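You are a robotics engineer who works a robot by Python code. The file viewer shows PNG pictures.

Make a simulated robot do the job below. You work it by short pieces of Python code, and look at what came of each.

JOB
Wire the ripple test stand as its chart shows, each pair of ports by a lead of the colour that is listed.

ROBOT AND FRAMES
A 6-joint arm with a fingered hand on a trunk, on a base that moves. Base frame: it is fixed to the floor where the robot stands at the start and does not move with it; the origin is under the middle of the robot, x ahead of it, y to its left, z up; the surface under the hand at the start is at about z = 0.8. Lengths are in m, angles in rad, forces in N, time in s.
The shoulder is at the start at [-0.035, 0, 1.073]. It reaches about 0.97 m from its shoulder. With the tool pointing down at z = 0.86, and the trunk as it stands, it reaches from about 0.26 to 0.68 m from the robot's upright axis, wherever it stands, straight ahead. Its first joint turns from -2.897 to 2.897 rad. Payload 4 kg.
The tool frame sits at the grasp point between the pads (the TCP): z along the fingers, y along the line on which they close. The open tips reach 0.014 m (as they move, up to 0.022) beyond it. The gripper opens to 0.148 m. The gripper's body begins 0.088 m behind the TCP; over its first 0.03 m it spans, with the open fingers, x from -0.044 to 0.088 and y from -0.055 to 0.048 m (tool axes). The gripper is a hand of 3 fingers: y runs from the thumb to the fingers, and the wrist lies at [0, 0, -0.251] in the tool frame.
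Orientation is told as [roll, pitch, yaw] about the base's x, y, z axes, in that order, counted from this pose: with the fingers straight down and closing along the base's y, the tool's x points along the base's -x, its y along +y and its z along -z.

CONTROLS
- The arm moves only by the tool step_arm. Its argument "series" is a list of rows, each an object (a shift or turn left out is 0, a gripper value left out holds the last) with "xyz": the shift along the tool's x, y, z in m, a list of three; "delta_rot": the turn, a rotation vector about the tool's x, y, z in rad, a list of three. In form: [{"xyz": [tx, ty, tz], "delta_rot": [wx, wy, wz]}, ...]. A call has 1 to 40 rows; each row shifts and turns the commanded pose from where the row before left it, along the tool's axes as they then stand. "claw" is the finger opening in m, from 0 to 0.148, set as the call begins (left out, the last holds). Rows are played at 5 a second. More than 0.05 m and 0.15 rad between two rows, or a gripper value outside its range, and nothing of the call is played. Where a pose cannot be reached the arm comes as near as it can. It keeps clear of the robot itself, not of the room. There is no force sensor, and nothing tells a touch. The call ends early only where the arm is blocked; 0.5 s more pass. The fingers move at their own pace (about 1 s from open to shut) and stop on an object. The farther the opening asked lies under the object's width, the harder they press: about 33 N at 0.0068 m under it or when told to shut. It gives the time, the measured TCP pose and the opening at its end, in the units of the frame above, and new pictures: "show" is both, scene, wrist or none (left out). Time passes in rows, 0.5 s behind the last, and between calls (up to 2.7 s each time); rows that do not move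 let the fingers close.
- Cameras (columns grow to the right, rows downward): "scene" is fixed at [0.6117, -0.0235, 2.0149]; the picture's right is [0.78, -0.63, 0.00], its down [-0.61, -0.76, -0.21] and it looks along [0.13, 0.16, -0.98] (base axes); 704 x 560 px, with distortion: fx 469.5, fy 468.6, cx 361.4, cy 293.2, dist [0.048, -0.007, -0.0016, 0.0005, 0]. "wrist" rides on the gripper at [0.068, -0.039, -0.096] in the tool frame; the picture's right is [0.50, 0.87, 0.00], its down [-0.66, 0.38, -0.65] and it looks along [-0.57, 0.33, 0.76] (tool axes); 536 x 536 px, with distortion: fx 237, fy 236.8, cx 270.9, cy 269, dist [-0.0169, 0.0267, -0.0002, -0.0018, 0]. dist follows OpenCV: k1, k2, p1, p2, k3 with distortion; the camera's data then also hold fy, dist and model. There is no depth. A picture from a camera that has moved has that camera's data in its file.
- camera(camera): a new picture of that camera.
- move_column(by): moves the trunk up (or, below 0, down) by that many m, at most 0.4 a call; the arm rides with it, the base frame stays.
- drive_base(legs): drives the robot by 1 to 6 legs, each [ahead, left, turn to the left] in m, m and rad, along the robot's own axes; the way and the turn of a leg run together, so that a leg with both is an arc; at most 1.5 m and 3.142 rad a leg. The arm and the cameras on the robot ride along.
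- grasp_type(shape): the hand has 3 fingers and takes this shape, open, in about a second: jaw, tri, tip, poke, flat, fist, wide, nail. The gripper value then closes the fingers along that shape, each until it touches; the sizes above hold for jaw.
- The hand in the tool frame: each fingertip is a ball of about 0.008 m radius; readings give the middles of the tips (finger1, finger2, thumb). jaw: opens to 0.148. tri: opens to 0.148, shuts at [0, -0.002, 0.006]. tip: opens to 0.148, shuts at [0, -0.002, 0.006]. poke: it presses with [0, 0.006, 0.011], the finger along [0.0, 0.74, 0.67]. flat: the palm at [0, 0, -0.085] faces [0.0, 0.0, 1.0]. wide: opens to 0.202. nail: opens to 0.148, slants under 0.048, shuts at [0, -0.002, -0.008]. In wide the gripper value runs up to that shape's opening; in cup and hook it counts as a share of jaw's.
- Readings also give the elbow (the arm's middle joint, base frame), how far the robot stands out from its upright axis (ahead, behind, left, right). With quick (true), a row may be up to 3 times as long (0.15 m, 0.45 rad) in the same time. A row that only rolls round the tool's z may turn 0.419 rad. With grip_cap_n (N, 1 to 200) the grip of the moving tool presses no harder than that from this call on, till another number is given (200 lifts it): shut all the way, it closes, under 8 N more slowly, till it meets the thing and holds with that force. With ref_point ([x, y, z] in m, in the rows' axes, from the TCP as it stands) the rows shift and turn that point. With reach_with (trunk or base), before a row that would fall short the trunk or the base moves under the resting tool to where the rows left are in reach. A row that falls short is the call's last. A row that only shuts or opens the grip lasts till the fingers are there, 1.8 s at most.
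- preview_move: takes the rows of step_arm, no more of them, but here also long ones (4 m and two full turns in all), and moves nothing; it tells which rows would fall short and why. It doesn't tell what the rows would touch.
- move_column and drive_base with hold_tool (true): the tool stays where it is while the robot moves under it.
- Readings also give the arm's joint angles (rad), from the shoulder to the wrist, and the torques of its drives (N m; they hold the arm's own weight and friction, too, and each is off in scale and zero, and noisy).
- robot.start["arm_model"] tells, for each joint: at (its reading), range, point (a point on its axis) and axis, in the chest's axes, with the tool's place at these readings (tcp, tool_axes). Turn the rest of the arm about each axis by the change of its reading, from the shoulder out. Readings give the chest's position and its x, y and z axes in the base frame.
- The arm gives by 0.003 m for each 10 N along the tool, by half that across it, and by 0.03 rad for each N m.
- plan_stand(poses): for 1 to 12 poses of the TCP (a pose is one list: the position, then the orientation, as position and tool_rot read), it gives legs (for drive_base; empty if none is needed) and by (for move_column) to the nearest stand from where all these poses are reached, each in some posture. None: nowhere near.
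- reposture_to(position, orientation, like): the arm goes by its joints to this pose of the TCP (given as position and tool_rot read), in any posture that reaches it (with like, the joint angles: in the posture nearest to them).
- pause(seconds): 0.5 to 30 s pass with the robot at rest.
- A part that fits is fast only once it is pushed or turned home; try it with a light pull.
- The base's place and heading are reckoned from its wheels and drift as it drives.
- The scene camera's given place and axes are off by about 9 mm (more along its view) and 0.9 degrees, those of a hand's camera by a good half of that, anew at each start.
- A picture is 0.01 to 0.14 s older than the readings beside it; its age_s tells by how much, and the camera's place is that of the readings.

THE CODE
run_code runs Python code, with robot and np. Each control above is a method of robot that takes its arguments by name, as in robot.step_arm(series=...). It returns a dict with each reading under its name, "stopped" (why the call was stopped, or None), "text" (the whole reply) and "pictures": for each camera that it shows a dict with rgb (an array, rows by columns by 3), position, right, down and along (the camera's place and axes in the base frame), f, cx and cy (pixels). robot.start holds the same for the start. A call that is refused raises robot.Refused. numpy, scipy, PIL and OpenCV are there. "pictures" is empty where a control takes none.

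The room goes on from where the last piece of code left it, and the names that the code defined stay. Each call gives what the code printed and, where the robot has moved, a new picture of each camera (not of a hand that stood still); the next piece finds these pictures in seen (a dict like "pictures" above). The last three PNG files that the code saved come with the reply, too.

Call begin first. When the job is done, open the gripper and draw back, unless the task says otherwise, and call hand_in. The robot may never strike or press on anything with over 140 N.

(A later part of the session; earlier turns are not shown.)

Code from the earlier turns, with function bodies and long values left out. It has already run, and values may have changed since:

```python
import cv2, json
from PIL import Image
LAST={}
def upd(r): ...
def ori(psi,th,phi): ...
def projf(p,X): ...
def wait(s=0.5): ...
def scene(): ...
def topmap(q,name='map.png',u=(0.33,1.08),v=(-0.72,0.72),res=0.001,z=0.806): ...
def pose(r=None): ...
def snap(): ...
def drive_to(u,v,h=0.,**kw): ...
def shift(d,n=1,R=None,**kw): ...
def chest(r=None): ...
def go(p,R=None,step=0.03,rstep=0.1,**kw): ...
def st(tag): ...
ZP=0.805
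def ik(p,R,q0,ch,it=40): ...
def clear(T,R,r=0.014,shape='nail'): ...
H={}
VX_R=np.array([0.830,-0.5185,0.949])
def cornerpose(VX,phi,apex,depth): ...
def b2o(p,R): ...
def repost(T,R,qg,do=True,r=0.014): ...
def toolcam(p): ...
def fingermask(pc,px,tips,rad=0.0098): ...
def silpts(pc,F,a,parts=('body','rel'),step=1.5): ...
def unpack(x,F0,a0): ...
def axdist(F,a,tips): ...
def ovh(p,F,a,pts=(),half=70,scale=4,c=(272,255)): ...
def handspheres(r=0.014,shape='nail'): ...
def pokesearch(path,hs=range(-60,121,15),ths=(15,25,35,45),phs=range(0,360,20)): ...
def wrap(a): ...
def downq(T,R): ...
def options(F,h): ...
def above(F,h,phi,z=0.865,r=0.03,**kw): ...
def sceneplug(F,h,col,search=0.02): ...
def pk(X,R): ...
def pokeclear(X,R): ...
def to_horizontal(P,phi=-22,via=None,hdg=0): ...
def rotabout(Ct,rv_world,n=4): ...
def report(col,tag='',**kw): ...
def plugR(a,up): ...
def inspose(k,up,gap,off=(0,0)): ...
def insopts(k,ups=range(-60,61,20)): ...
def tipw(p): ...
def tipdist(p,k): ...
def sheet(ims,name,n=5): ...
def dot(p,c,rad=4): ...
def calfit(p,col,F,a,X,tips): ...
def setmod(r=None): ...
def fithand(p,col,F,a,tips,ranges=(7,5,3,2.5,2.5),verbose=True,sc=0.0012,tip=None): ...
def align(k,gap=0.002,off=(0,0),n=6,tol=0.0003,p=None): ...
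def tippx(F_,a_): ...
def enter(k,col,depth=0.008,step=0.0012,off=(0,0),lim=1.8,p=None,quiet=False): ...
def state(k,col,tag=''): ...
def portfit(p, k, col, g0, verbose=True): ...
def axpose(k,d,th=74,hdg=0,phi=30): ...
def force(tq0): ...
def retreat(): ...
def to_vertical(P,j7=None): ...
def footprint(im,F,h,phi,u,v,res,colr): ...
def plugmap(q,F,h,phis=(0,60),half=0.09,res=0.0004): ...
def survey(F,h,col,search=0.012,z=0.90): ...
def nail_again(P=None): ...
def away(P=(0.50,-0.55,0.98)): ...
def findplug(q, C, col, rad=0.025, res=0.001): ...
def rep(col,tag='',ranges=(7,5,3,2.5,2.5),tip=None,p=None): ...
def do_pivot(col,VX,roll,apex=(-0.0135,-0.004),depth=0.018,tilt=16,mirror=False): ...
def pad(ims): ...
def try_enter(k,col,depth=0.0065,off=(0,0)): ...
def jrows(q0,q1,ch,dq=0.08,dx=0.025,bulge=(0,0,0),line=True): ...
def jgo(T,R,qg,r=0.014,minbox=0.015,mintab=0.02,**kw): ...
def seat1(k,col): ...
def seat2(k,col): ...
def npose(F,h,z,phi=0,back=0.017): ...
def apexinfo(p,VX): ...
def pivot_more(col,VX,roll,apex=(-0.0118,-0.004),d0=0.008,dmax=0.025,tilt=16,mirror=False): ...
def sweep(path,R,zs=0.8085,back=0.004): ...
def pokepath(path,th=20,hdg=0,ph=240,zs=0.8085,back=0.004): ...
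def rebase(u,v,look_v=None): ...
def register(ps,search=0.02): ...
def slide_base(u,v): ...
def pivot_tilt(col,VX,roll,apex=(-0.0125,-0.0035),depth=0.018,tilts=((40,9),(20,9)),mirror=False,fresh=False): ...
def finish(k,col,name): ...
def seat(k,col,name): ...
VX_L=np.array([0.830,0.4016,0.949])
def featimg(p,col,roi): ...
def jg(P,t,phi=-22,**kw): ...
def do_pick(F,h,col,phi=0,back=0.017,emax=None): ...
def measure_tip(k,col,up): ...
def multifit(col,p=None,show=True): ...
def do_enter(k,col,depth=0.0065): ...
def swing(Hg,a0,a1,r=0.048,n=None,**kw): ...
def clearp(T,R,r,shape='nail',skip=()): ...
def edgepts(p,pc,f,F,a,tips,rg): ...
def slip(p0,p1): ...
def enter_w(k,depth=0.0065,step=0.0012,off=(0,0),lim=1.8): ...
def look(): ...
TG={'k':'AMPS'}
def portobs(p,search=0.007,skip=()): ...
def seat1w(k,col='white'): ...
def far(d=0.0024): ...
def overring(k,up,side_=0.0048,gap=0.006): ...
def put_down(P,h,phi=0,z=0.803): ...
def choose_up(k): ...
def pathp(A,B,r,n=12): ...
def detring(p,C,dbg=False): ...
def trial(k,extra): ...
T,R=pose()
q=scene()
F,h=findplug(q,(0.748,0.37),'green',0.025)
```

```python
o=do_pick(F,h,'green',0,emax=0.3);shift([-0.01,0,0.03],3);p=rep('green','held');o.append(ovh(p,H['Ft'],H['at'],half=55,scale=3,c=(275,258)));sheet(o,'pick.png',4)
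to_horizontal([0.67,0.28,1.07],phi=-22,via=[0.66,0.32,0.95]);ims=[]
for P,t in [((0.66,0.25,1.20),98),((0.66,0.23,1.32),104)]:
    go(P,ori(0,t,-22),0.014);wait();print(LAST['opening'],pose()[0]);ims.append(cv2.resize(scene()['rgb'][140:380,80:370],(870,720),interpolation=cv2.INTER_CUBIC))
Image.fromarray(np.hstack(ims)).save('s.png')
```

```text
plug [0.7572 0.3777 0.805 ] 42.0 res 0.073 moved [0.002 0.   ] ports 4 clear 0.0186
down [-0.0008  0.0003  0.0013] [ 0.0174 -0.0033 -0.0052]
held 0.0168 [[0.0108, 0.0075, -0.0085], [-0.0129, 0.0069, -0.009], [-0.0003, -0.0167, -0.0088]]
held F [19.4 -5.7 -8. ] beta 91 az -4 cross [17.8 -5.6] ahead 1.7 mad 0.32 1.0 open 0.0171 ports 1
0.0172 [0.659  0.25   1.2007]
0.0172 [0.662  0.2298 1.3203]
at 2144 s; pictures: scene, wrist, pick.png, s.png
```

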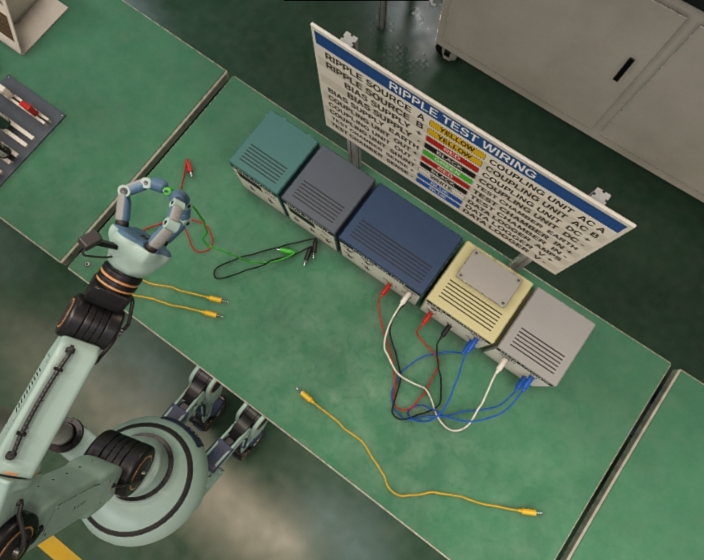

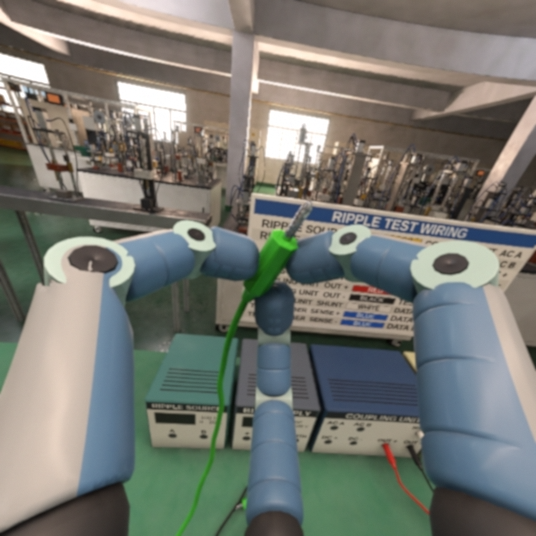

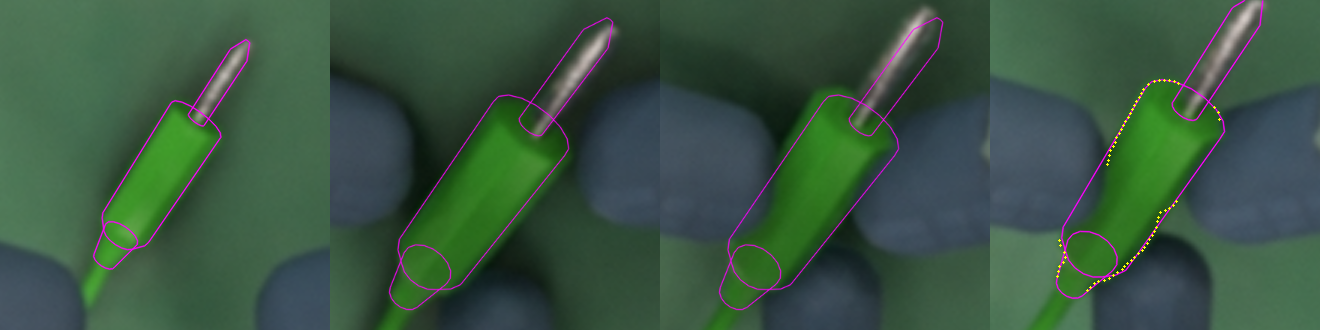

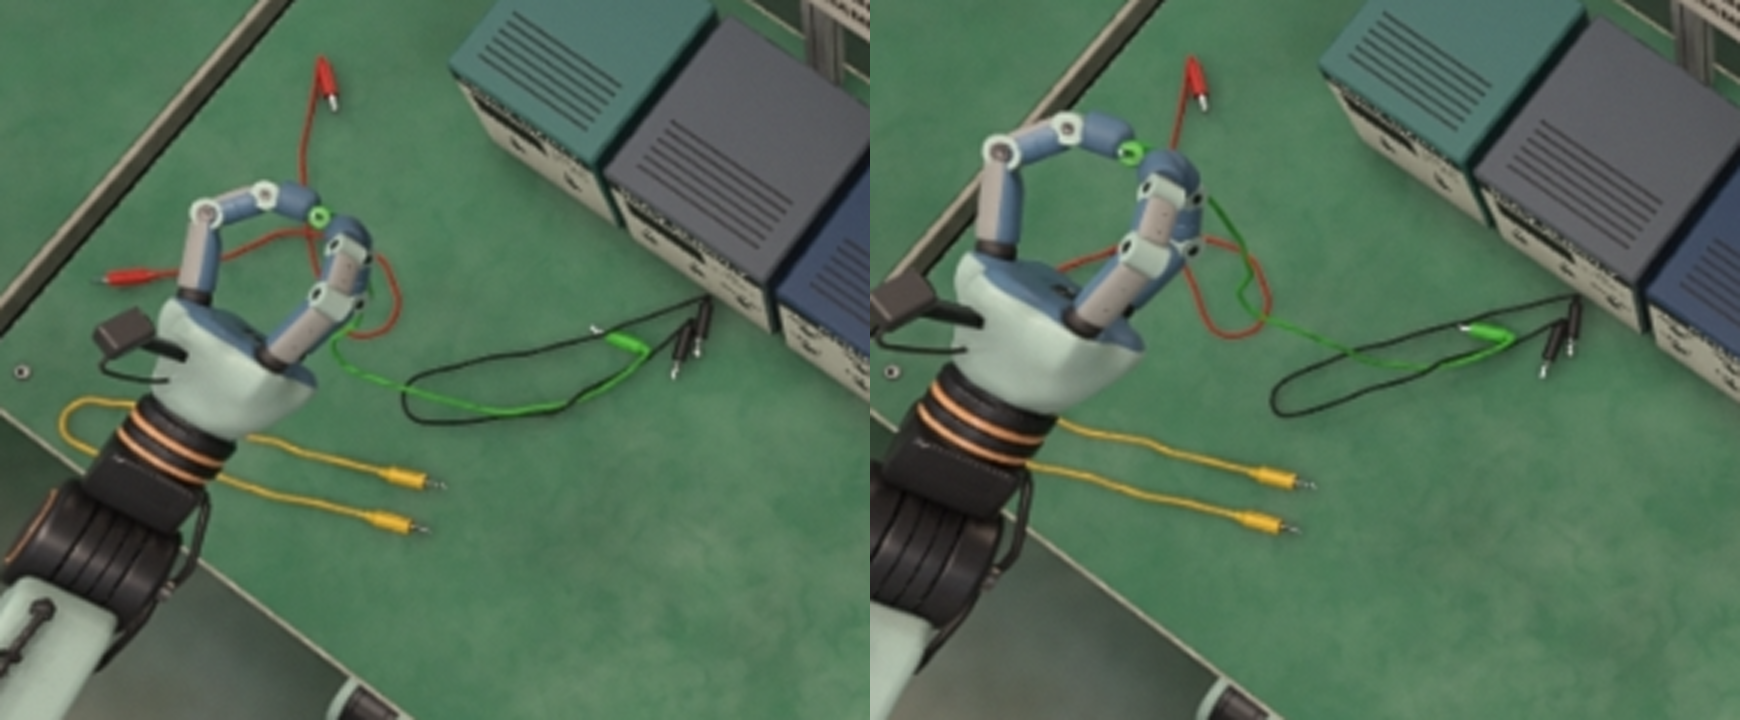

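```python
ims=[];print(LAST['joint angles'])
for P,t in [((0.66,0.27,1.42),109),((0.66,0.29,1.49),113),((0.66,0.30,1.56),118)]:
    go(P,ori(0,t,-22),0.011);wait();print(LAST['opening'],pose()[0]);ims.append(cv2.resize(scene()['rgb'][100:340,80:370],(660,546),interpolation=cv2.INTER_CUBIC))
Image.fromarray(np.hstack(ims)).save('s.png')
```

```text
[-0.243, -0.456, 0.0, 1.826, 0.642, -0.368, 1.232]
0.0172 [0.6592 0.2707 1.4191]
0.0172 [0.6606 0.2878 1.4903]
0.0172 [0.6598 0.3012 1.5602]
at 2152 s; pictures: scene, wrist, s.png
```

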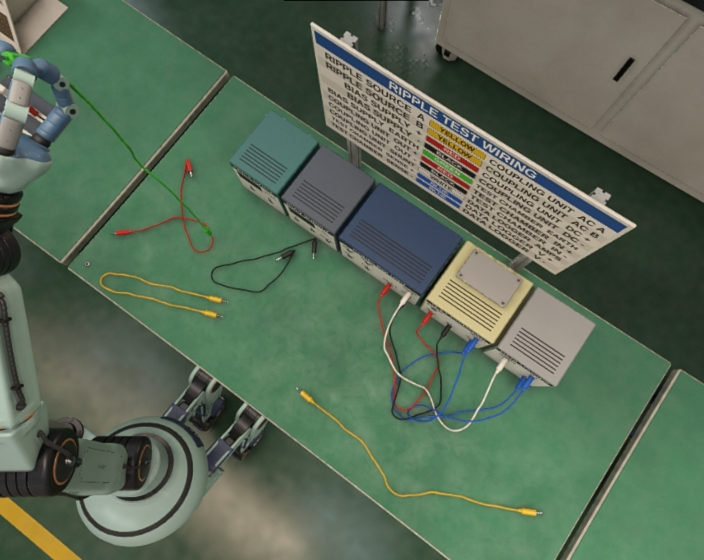

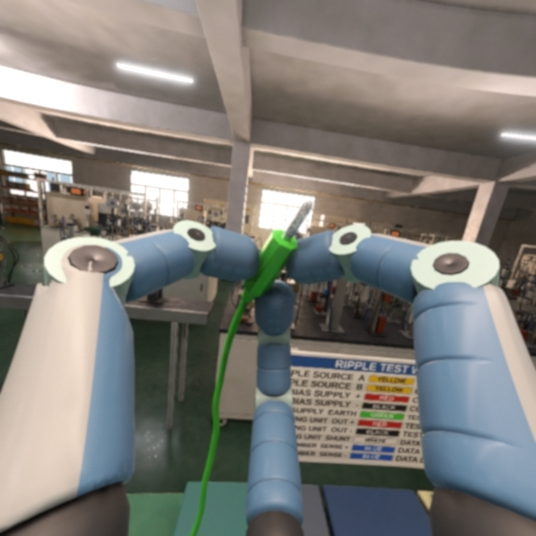

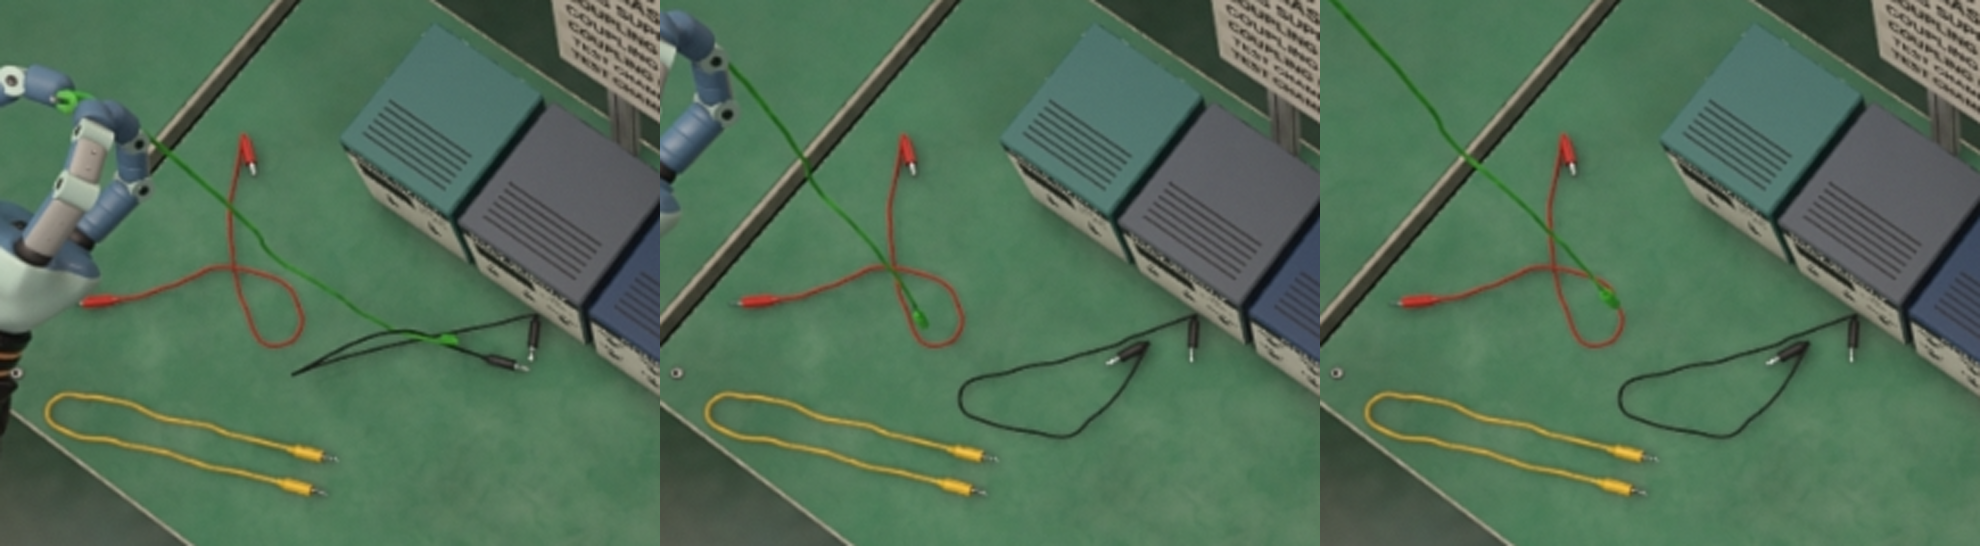

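```python
drive_to(0.129,-0.12);upd(robot.pause(seconds=6));T,R=pose();print(T)
jg((0.65,T[1]-0.005,1.45),110)
drive_to(0.129,-0.19);T,R=pose();jg((0.655,T[1]-0.02,1.39),106)
drive_to(0.129,-0.25);T,R=pose();print(T)
for P,t in [((0.66,-0.17,1.29),100),((0.68,-0.20,1.15),92),((0.69,-0.14,0.99),76)]: jg(P,t)
wait();ps=[snap()];jg((0.70,-0.22,0.97),74);wait();ps.append(snap());register(ps,0.014)
jg((0.71,-0.36,1.01),85);jg((0.72,-0.47,1.0),90);p=rep('green','held')
o=do_pivot('green',VX_R,-22,apex=(-0.0128,-0.004));sheet(o,'piv.png',3)
print(clear(*inspose('TC_E',20,0.0),0.013));choose_up('TC_E');print(H['ups'])
```

```text
drive None [ 0.126 -0.117  0.002]
[ 0.6562 -0.0056  1.5606]
drive None [ 0.132 -0.194  0.003]
drive None [ 0.127 -0.247 -0.003]
[ 0.6504 -0.16    1.3884]
reg [5, 4] [-0.0022  0.0016 -0.0024] cost 8.7
held F [20.5 -5.6 -3.1] beta 82 az -3 cross [ 2.6 -4.6] ahead 18.1 mad 0.25 0.97 open 0.0166 ports 0
apex [-12.2  -3.6 -17.2]
piv1 F [18.1 -7.3  5.5] beta 46 az -13 cross [ 4.  -4.1] ahead 20.1 mad 0.24 0.96 open 0.0156 ports 0
piv2 F [16.6 -7.1  7.1] beta 40 az -16 cross [ 4.2 -3.5] ahead 20.2 mad 0.25 0.98 open 0.0149 ports 0
free F [15.3 -5.7  8.5] beta 34 az -11 cross [ 3.9 -3.4] ahead 20.6 mad 0.22 0.97 open 0.0125 ports 0
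(np.float64(0.0201), 2, np.float64(0.0701), 14)
up 30 [ 1.33 -0.74 -0.12] tab 0.0652 plugs 0.0128 | ax (0.0163, 'IN_-', 9)
[(-10, 12), (-5, 10), (0, 6), (5, 4), (10, 3), (15, 4), (20, 6), (25, 9), (30, 13), (35, 17), (40, 17), (45, 14), (50, 12), (55, 9), (60, 6), (65, 4)]
at 2194 s; pictures: scene, wrist, piv.png
```

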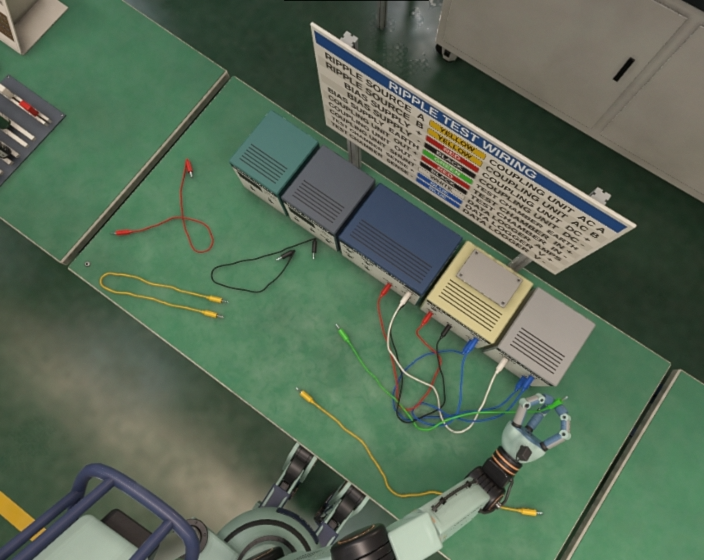

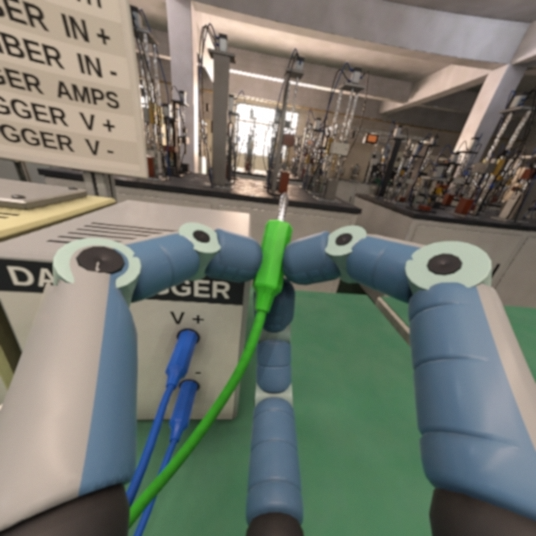

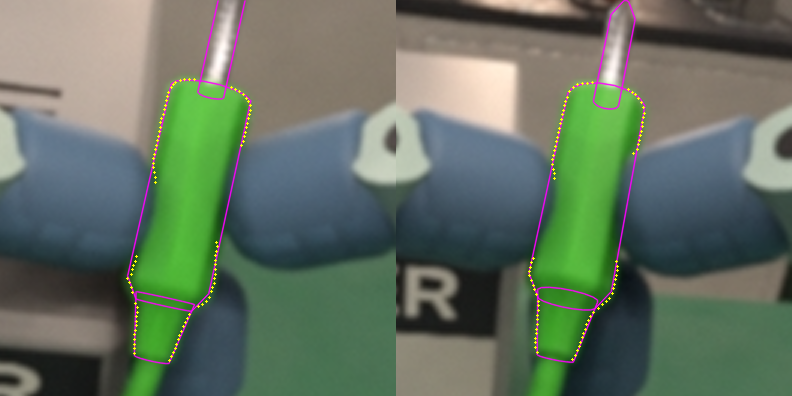

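```python
go([0.73,-0.50,1.02],pose()[1],0.02);jg((0.72,-0.22,1.0),85,30);k='TC_E';TG['k']=k
ims=do_enter(k,'green');sheet(ims,'ina.png',6);print(H['depth'])
if H['depth']>0.0045:
    TG['k']=None;seat(k,'green','in')
```

```text
goto err [-0.0016  0.0025  0.0015] 0.0
up 30 [ 1.33 -0.74 -0.12] tab 0.0652 plugs 0.0128 | ax (0.0163, 'IN_-', 9)
near F [15.5 -5.4  8.3] beta 33 az -12 cross [ 4.7 -3.1] ahead 20.1 mad 0.29 0.96 open 0.0121 ports 1
glint-model [-1.   0.7] strength 26.1 True
tip F [14.3 -4.4  8. ] beta 30 az -8 cross [ 4.9 -3.2] ahead 19.0 mad 0.38 0.94 open 0.0122 ports 1
aligned 4 [-1.2 -1.  -0.4] ang [-4.3 -0.8] ports ['TC_E']
resisted at [ 5.7 -0.3  0.3] steps 6
0.005739421517492294
gap,clr [(11.7, 14.5), (9.8, 12.7), (7.6, 10.1), (6.4, 8.7)]
TC_E gap 6.7 lean [5.3 4.8] n 116 / 120 mad 0.48 ports 0
push (moved,F) [(0.5, 7), (1.5, 11), (2.2, 14), (3.3, 15), (5.8, 12), (8.7, 10), (9.3, 15), (9.2, 19)] g0 6.7 clr 0.0048
pull 6.9 [-4.9 -0.7  1.1]
at 2233 s; pictures: scene, wrist, ina.png, inb.png
```

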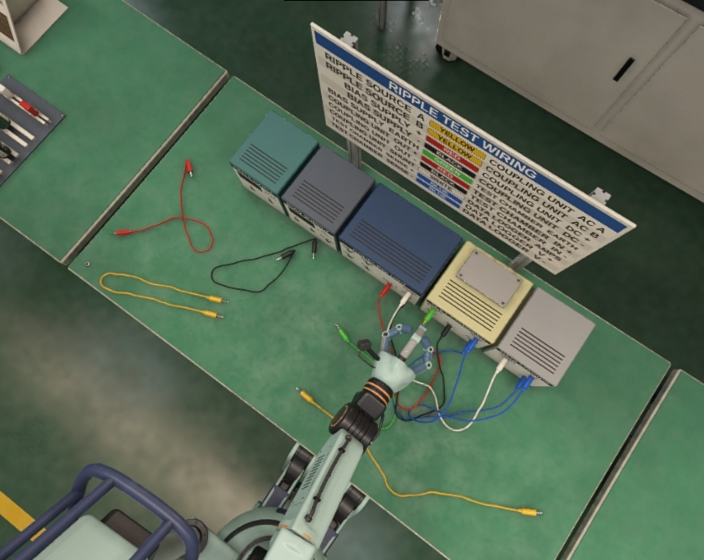

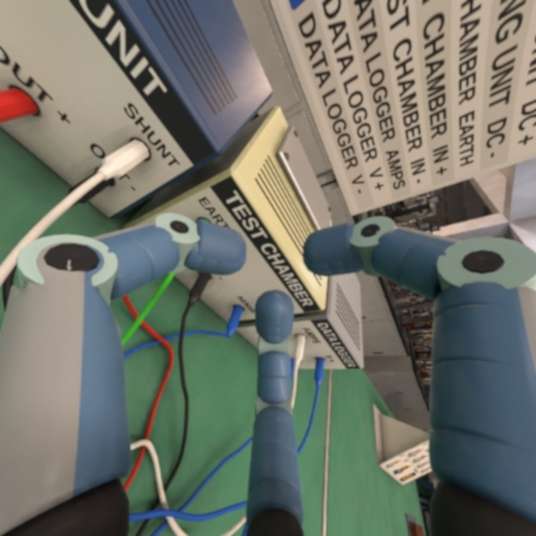

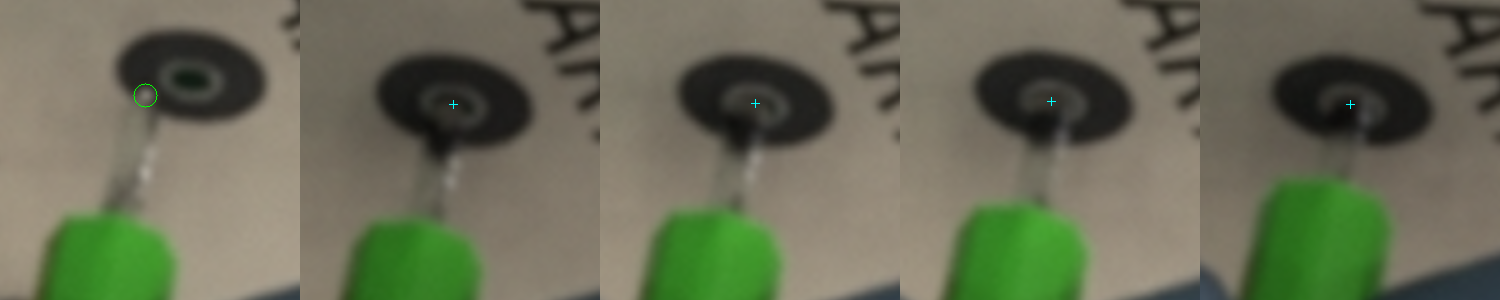

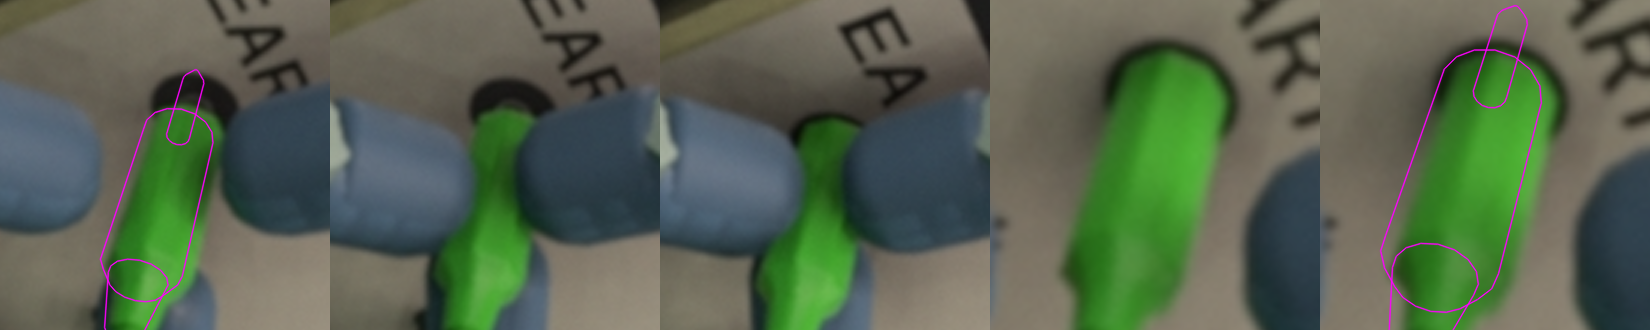

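```python
to_vertical([0.58,-0.22,0.99]);rebase(0.129,0.08,0.08)
above(np.array([0.52,-0.12,ZP]),90,0,z=0.97)
topmap(scene(),'map.png',u=(0.38,0.87),v=(-0.2,0.55),res=0.0005)
```

```text
drive None [ 0.127  0.077 -0.006]
reg [7, 9] [-0.0054 -0.0023  0.0025] cost 6.0
at 2256 s; pictures: scene, wrist, map.png
```

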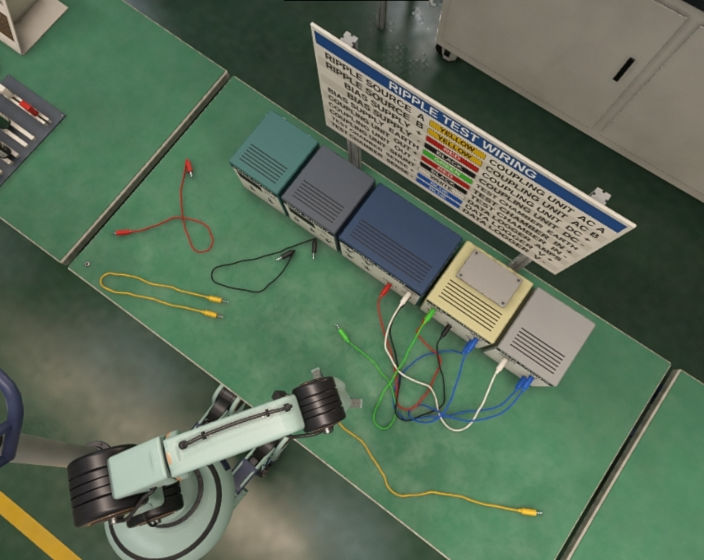

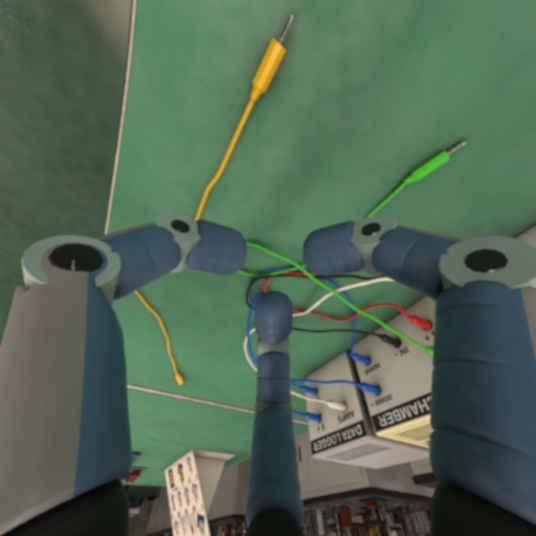

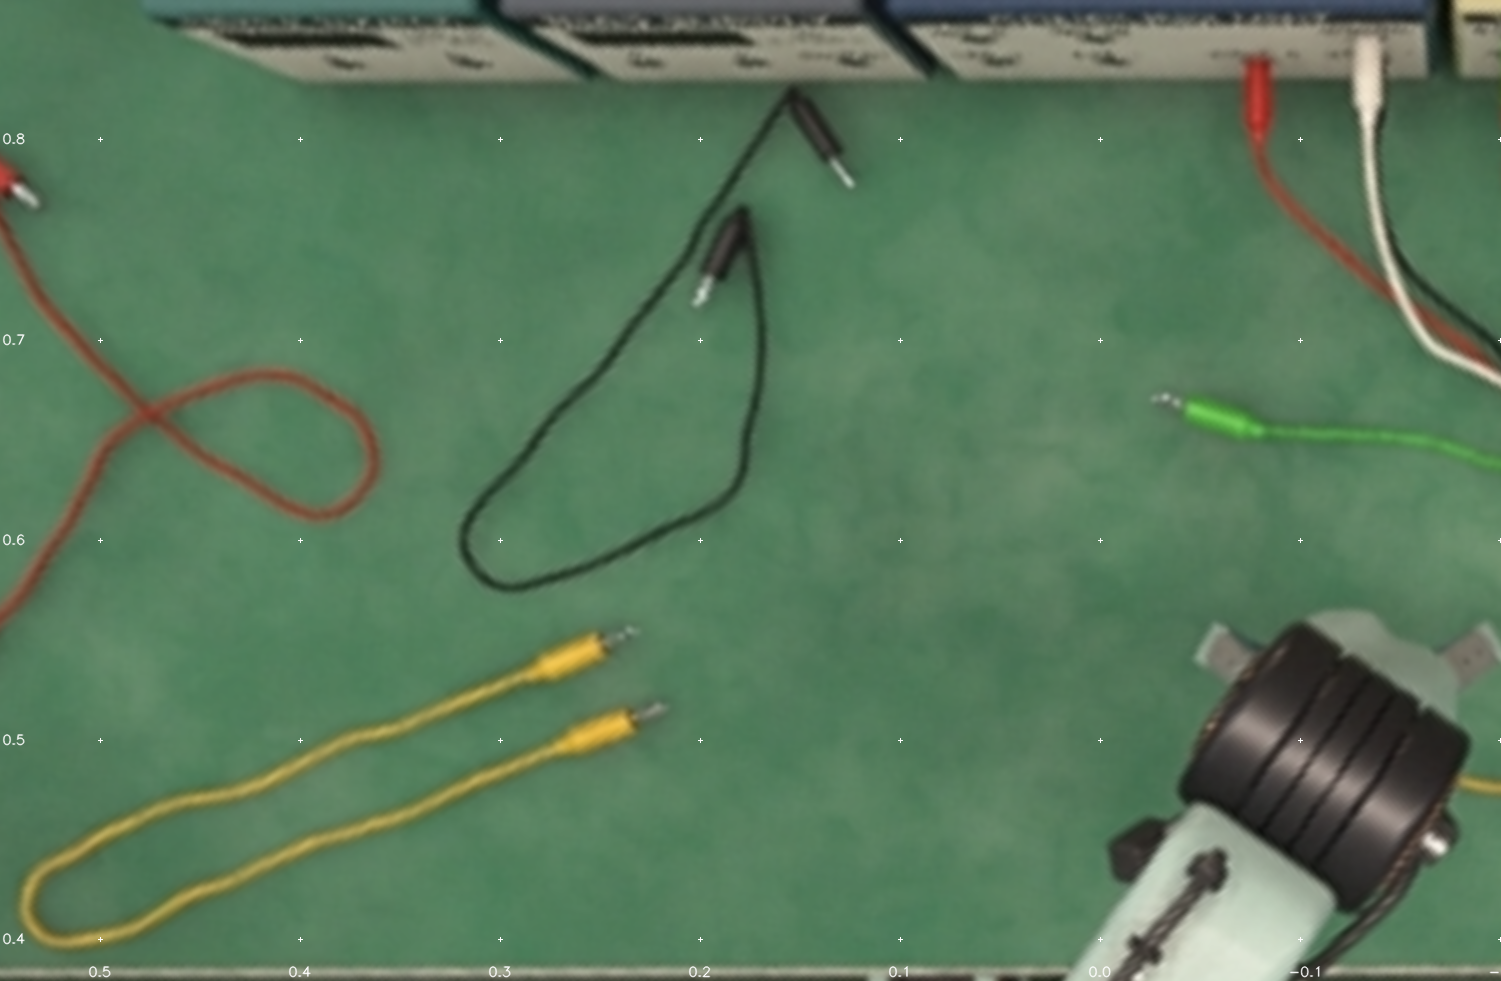

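```python
pokepath([(0.645,0.205),(0.58,0.135),(0.525,0.075)],th=12,hdg=0,ph=190,back=0.03)
T,R=pose();go([0.50,-0.12,0.96],R,0.03)
topmap(scene(),'map.png',u=(0.38,0.87),v=(-0.2,0.55),res=0.0005)
```

```text
at 2273 s; pictures: scene, wrist, map.png
```

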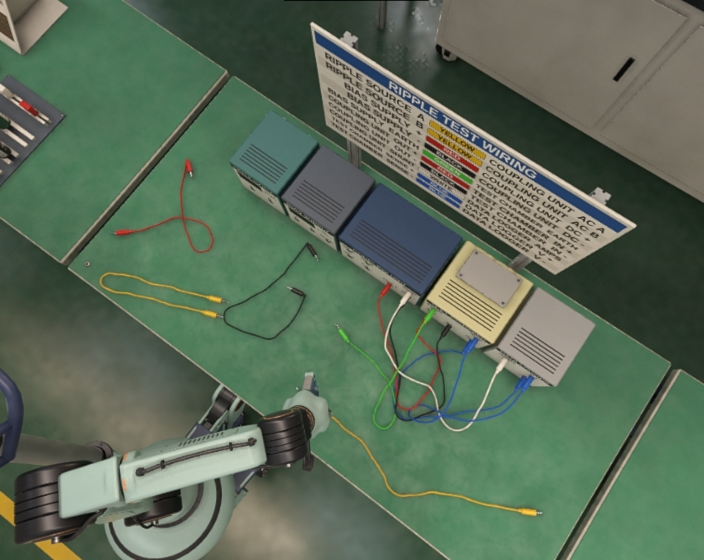

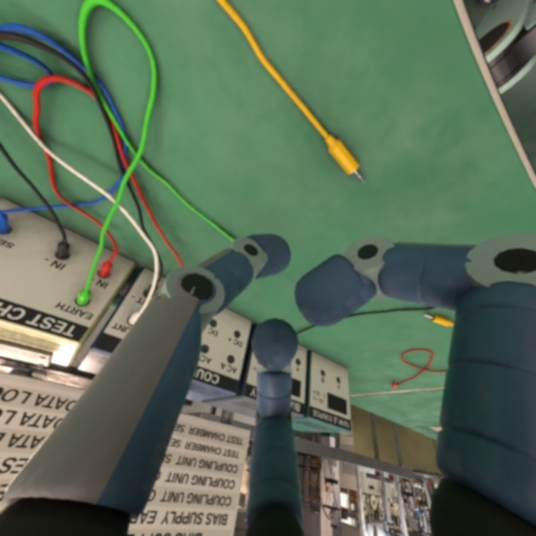

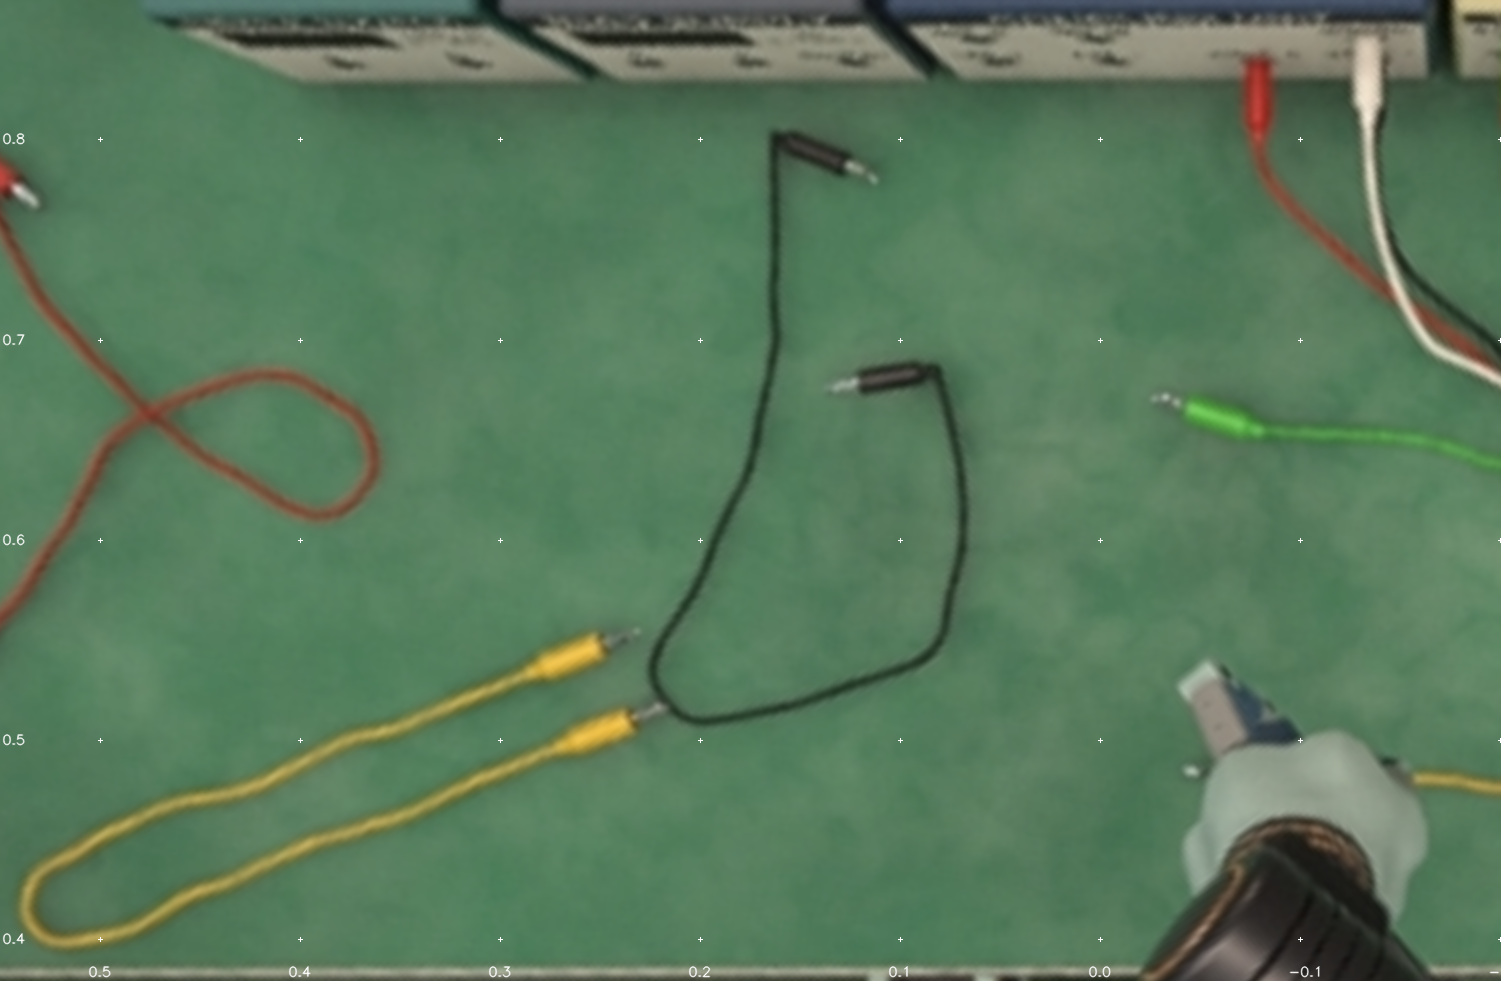

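```python
q=scene();F,h=findplug(q,(0.68,0.105),'black',0.025);options(F,h)
assert abs(h-100)<15
o=do_pick(F,h,'black',0);shift([0,0,0.03],3);p=rep('black','held');o.append(ovh(p,H['Ft'],H['at'],half=55,scale=3,c=(275,258)));sheet(o,'pick.png',4)
to_horizontal([0.68,0.19,1.08],phi=-22,via=[0.65,0.15,0.96])
for P,t in [((0.68,0.20,1.25),100),((0.67,0.20,1.42),108),((0.66,0.20,1.55),116)]:
    go(P,ori(0,t,-22),0.02)
print(LAST['opening'],pose()[0])
drive_to(0.01,-0.03);upd(robot.pause(seconds=6));print(pose()[0])
```

```text
found [0.6798 0.1183 0.805 ] 96 0.23
0 clear 0.0966 21 J7 -0.05 J4 1.27 err 0.0
60 clear 0.0873 10 J7 -1.1 J4 1.31 err 0.0
180 clear 0.0809 42 J7 3.09 J4 1.31 err 0.0
240 clear 0.0402 42 J7 2.04 J4 1.27 err 0.0
plug [0.6794 0.1172 0.805 ] 96.4 res 0.248 moved [-0.0003 -0.0012] ports 4 clear 0.0969
down [0.0001 0.0003 0.0007] [ 0.0168 -0.004  -0.0059]
held 0.0166 [[0.0112, 0.007, -0.0094], [-0.012, 0.0068, -0.0091], [-0.0001, -0.0169, -0.0086]]
held F [21.4 -5.4 -9.4] beta 92 az -3 cross [24.4 -5.5] ahead -3.0 mad 0.11 0.79 open 0.0162 ports 4
goto err [0.003  0.0021 0.0021] 0.006
goto err [-0.003   0.0003 -0.0008] 0.005
0.0168 [0.6614 0.2011 1.5503]
drive None [ 0.013 -0.027 -0.004]
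[0.5443 0.097  1.5508]
at 2315 s; pictures: scene, wrist, pick.png
```

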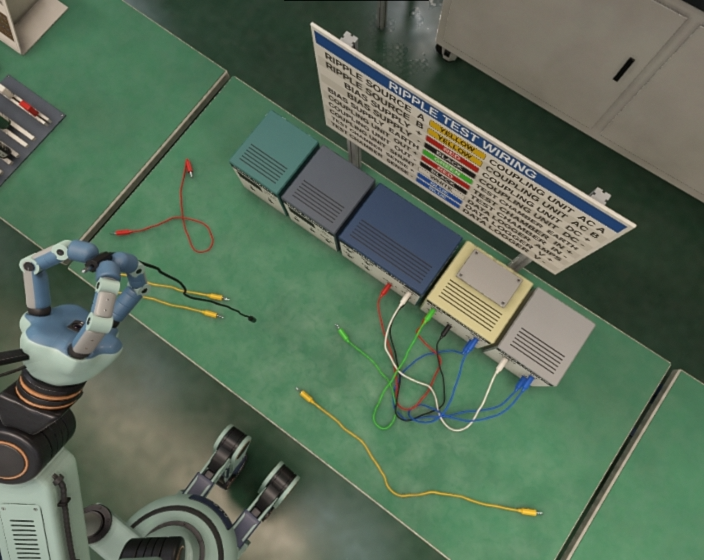

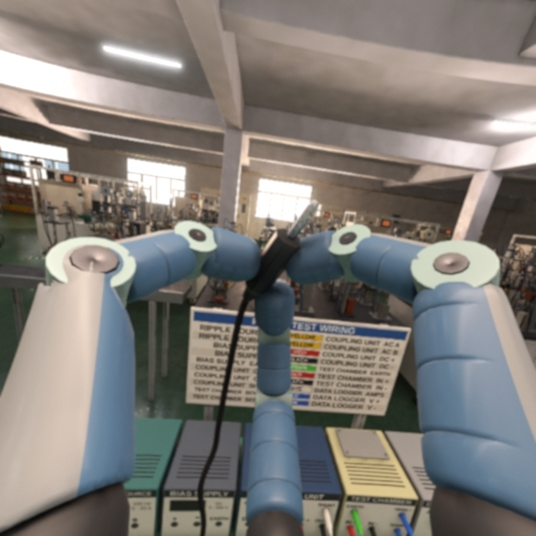

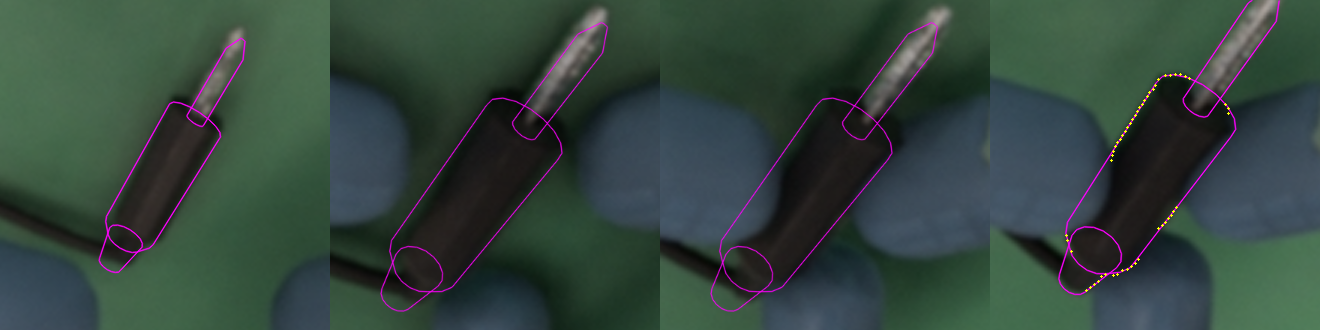

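```python
T,R=pose();jg((0.54,T[1],1.46),111)
drive_to(0.05,0.03);T,R=pose();jg((T[0],T[1],1.40),107)
drive_to(0.09,0.09);T,R=pose();jg((T[0]+0.01,T[1],1.32),103)
drive_to(0.129,0.15);T,R=pose();print(T)
for P,t in [((0.68,0.28,1.20),95),((0.69,0.28,1.08),88),((0.69,0.26,0.98),76)]: jg(P,t)
wait();ps=[snap()];jg((0.69,0.14,0.98),76);wait();ps.append(snap());register(ps,0.014)
for d in(-0.035,0.018):
    T,R=cornerpose(VX_L,68,(-0.0128,-0.004),d);q1,e=ik(T,R,[-0.5,0.2,0,2.0,0.6,-1.0,-0.3],chest());print(T,q1.round(2),e,clear(T,R,0.014))
```

```text
drive None [ 0.052  0.028 -0.003]
drive None [ 0.085  0.093 -0.003]
drive None [ 0.128  0.143 -0.011]
[0.6682 0.2731 1.3205]
reg [2, 4] [-0.0012  0.0004 -0.0017] cost 7.2
[0.795  0.412  0.9575] [-0.59  0.32  0.    1.79  0.71 -0.97 -0.23] 1.8769360453236348e-08 (np.float64(0.0363), 6, np.float64(0.0935), 44)
[0.848  0.412  0.9575] [-0.53  0.42  0.    1.61  0.7  -0.87 -0.26] 2.677113787474691e-06 (np.float64(0.0025), 6, np.float64(0.0935), 44)
at 2333 s; pictures: scene, wrist
```

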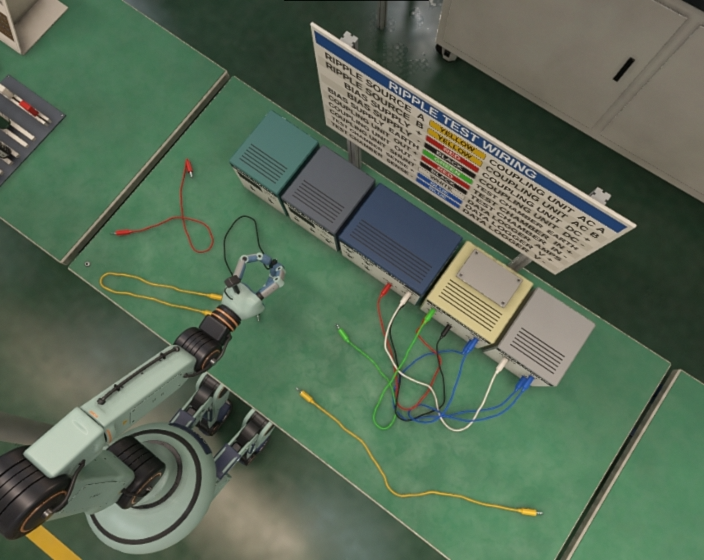

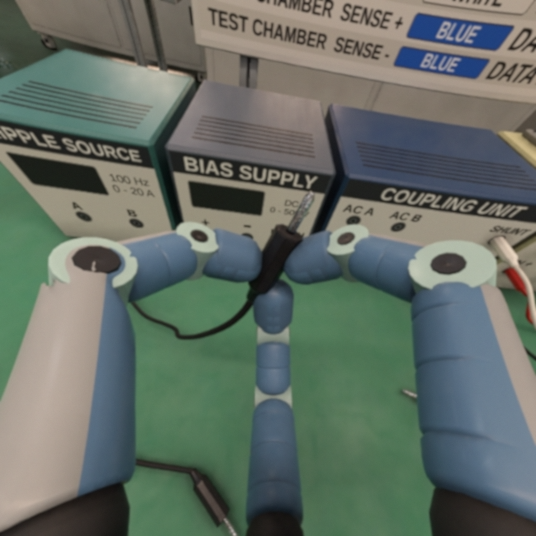

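```python
jg((0.71,0.36,0.98),90,68);ims=[]
def cornerim(p,VX,sgn):
    im=np.ascontiguousarray(cv2.resize(p['rgb'],None,fx=2,fy=2,interpolation=cv2.INTER_CUBIC))
    for d in(np.array([0,sgn*0.12,0]),np.array([0,0,-0.14]),np.array([0.15,0,0])):
        for s in np.linspace(0,1,25):
            uv=projf(p,VX+d*s)[0];cv2.circle(im,(int(uv[0]*2+.5),int(uv[1]*2+.5)),1,(255,0,255),-1)
    return im
go([0.73,0.35,0.93],ori(0,90,68),0.02);wait();p=look();print(p['nport']);a=cornerim(p,VX_L,-1)
go(*cornerpose(VX_L,68,(-0.0128,-0.004),-0.035),0.02);wait();p=look();print(p['nport']);b=cornerim(p,VX_L,-1)
Image.fromarray(np.hstack([a[50:950,50:1000],b[50:950,50:1000]])).save('c.png')
```

```text
7
6
at 2342 s; pictures: scene, wrist, c.png
```

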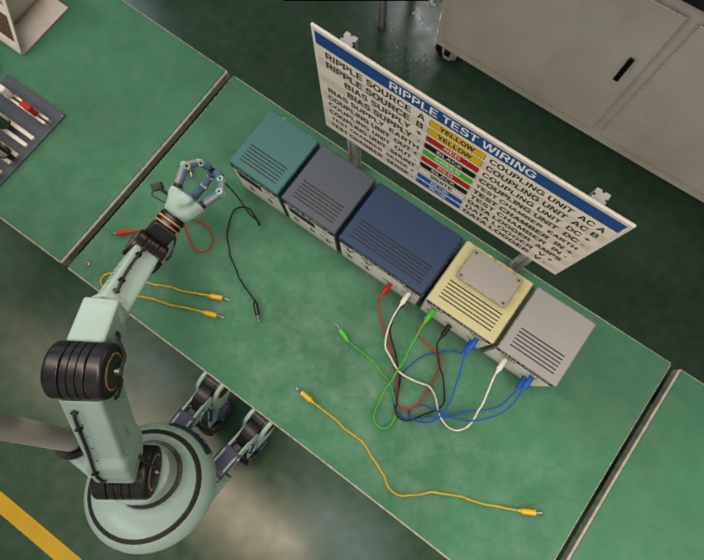

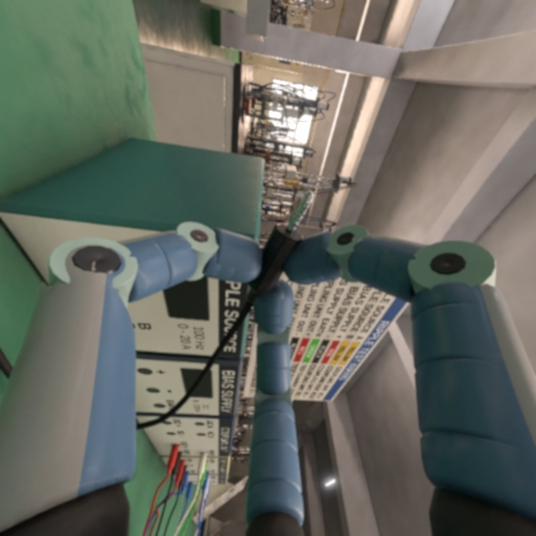

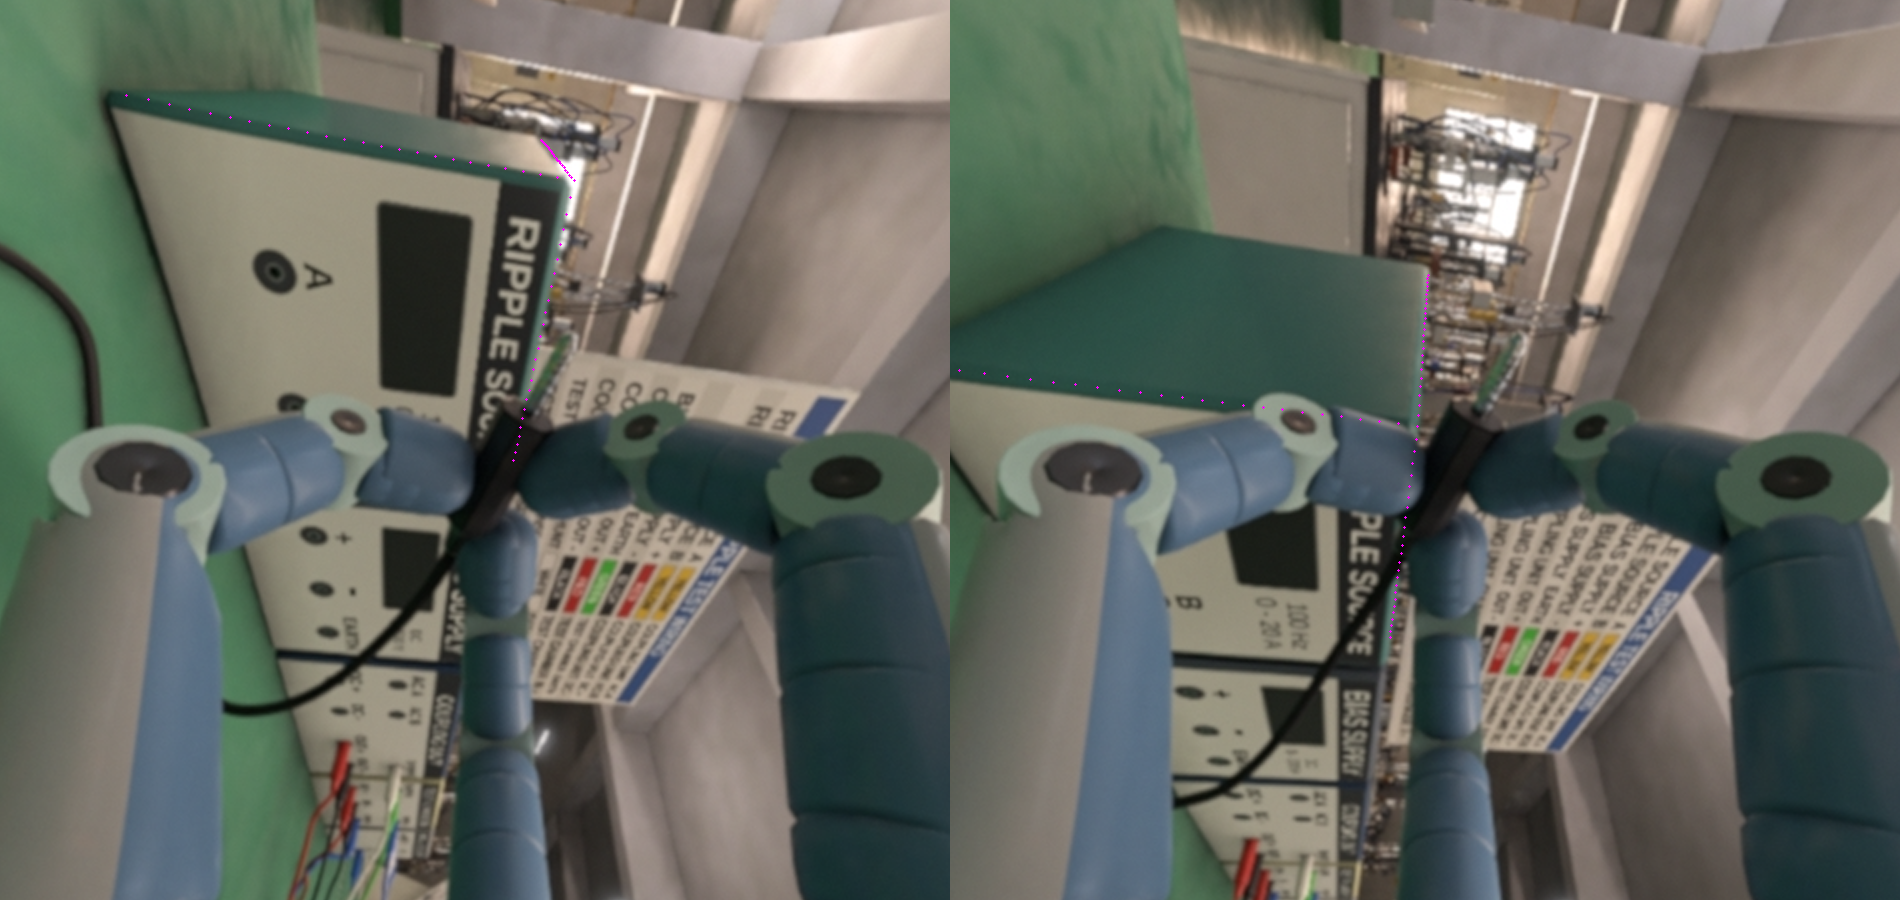

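```python
o=do_pivot('black',VX_L,68,apex=(-0.013,-0.004))
go([0.74,0.40,0.97],pose()[1],0.02);jg((0.72,0.20,0.96),80,20);jg((0.735,-0.06,0.945),75,-25);wait()
H['Ft']=np.array([.0185,-.0055,.003]);H['at']=np.array([.6,-.1,.8])
p=multifit('black');print(LAST['fingertips']);o+=[ovh(p,H['Ft'],H['at'],half=66,scale=3,c=(275,248))];sheet(o,'piv.png',3);print(clear(*inspose('DC_-',20,0.0),0.013))
```

```text
apex [-12.6  -4.3 -17.9]
piv1 F [19.6 -6.2  3.1] beta 62 az -13 cross [-1.4 -1.4] ahead 24.5 mad 0.22 0.74 open 0.0138 ports 0
piv2 F [20.5 -7.2  2.5] beta 62 az -15 cross [ 0.8 -2. ] ahead 23.2 mad 0.2 0.72 open 0.0138 ports 0
free F [21.4 -5.6  1.1] beta 63 az -7 cross [ 2.6 -3.3] ahead 21.3 mad 0.35 0.68 open 0.0134 ports 0
0.43 [22.4 -6.4 -0.9] 75 -9 0.15 0.96 [11.5  8.  12.2]
0.43 [22.4 -6.4 -0.9] 75 -9 0.15 0.96 [11.5  8.  12.2]
0.43 [22.4 -6.4 -0.9] 75 -9 0.16 0.96 [11.5  8.  12.2]
0.46 [22.5 -6.4 -1. ] 75 -9 0.18 0.96 [11.4  8.  12.2]
0.46 [22.5 -6.4 -1. ] 75 -9 0.18 0.96 [11.4  8.  12.2]
0.46 [22.5 -6.4 -1. ] 75 -9 0.18 0.96 [11.4  8.  12.2]
multi F [22.5 -6.4 -1. ] beta 75 az -9 cross [-1.3 -2.8] ahead 24.9 mad 0.18 0.96 open 0.0125 ports 4
[[0.0094, 0.0064, -0.0092], [-0.0096, 0.0066, -0.0101], [0.0006, -0.0153, -0.008]]
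(np.float64(-0.0294), 42, np.float64(0.0074), 16)
at 2362 s; pictures: scene, wrist, piv.png
```

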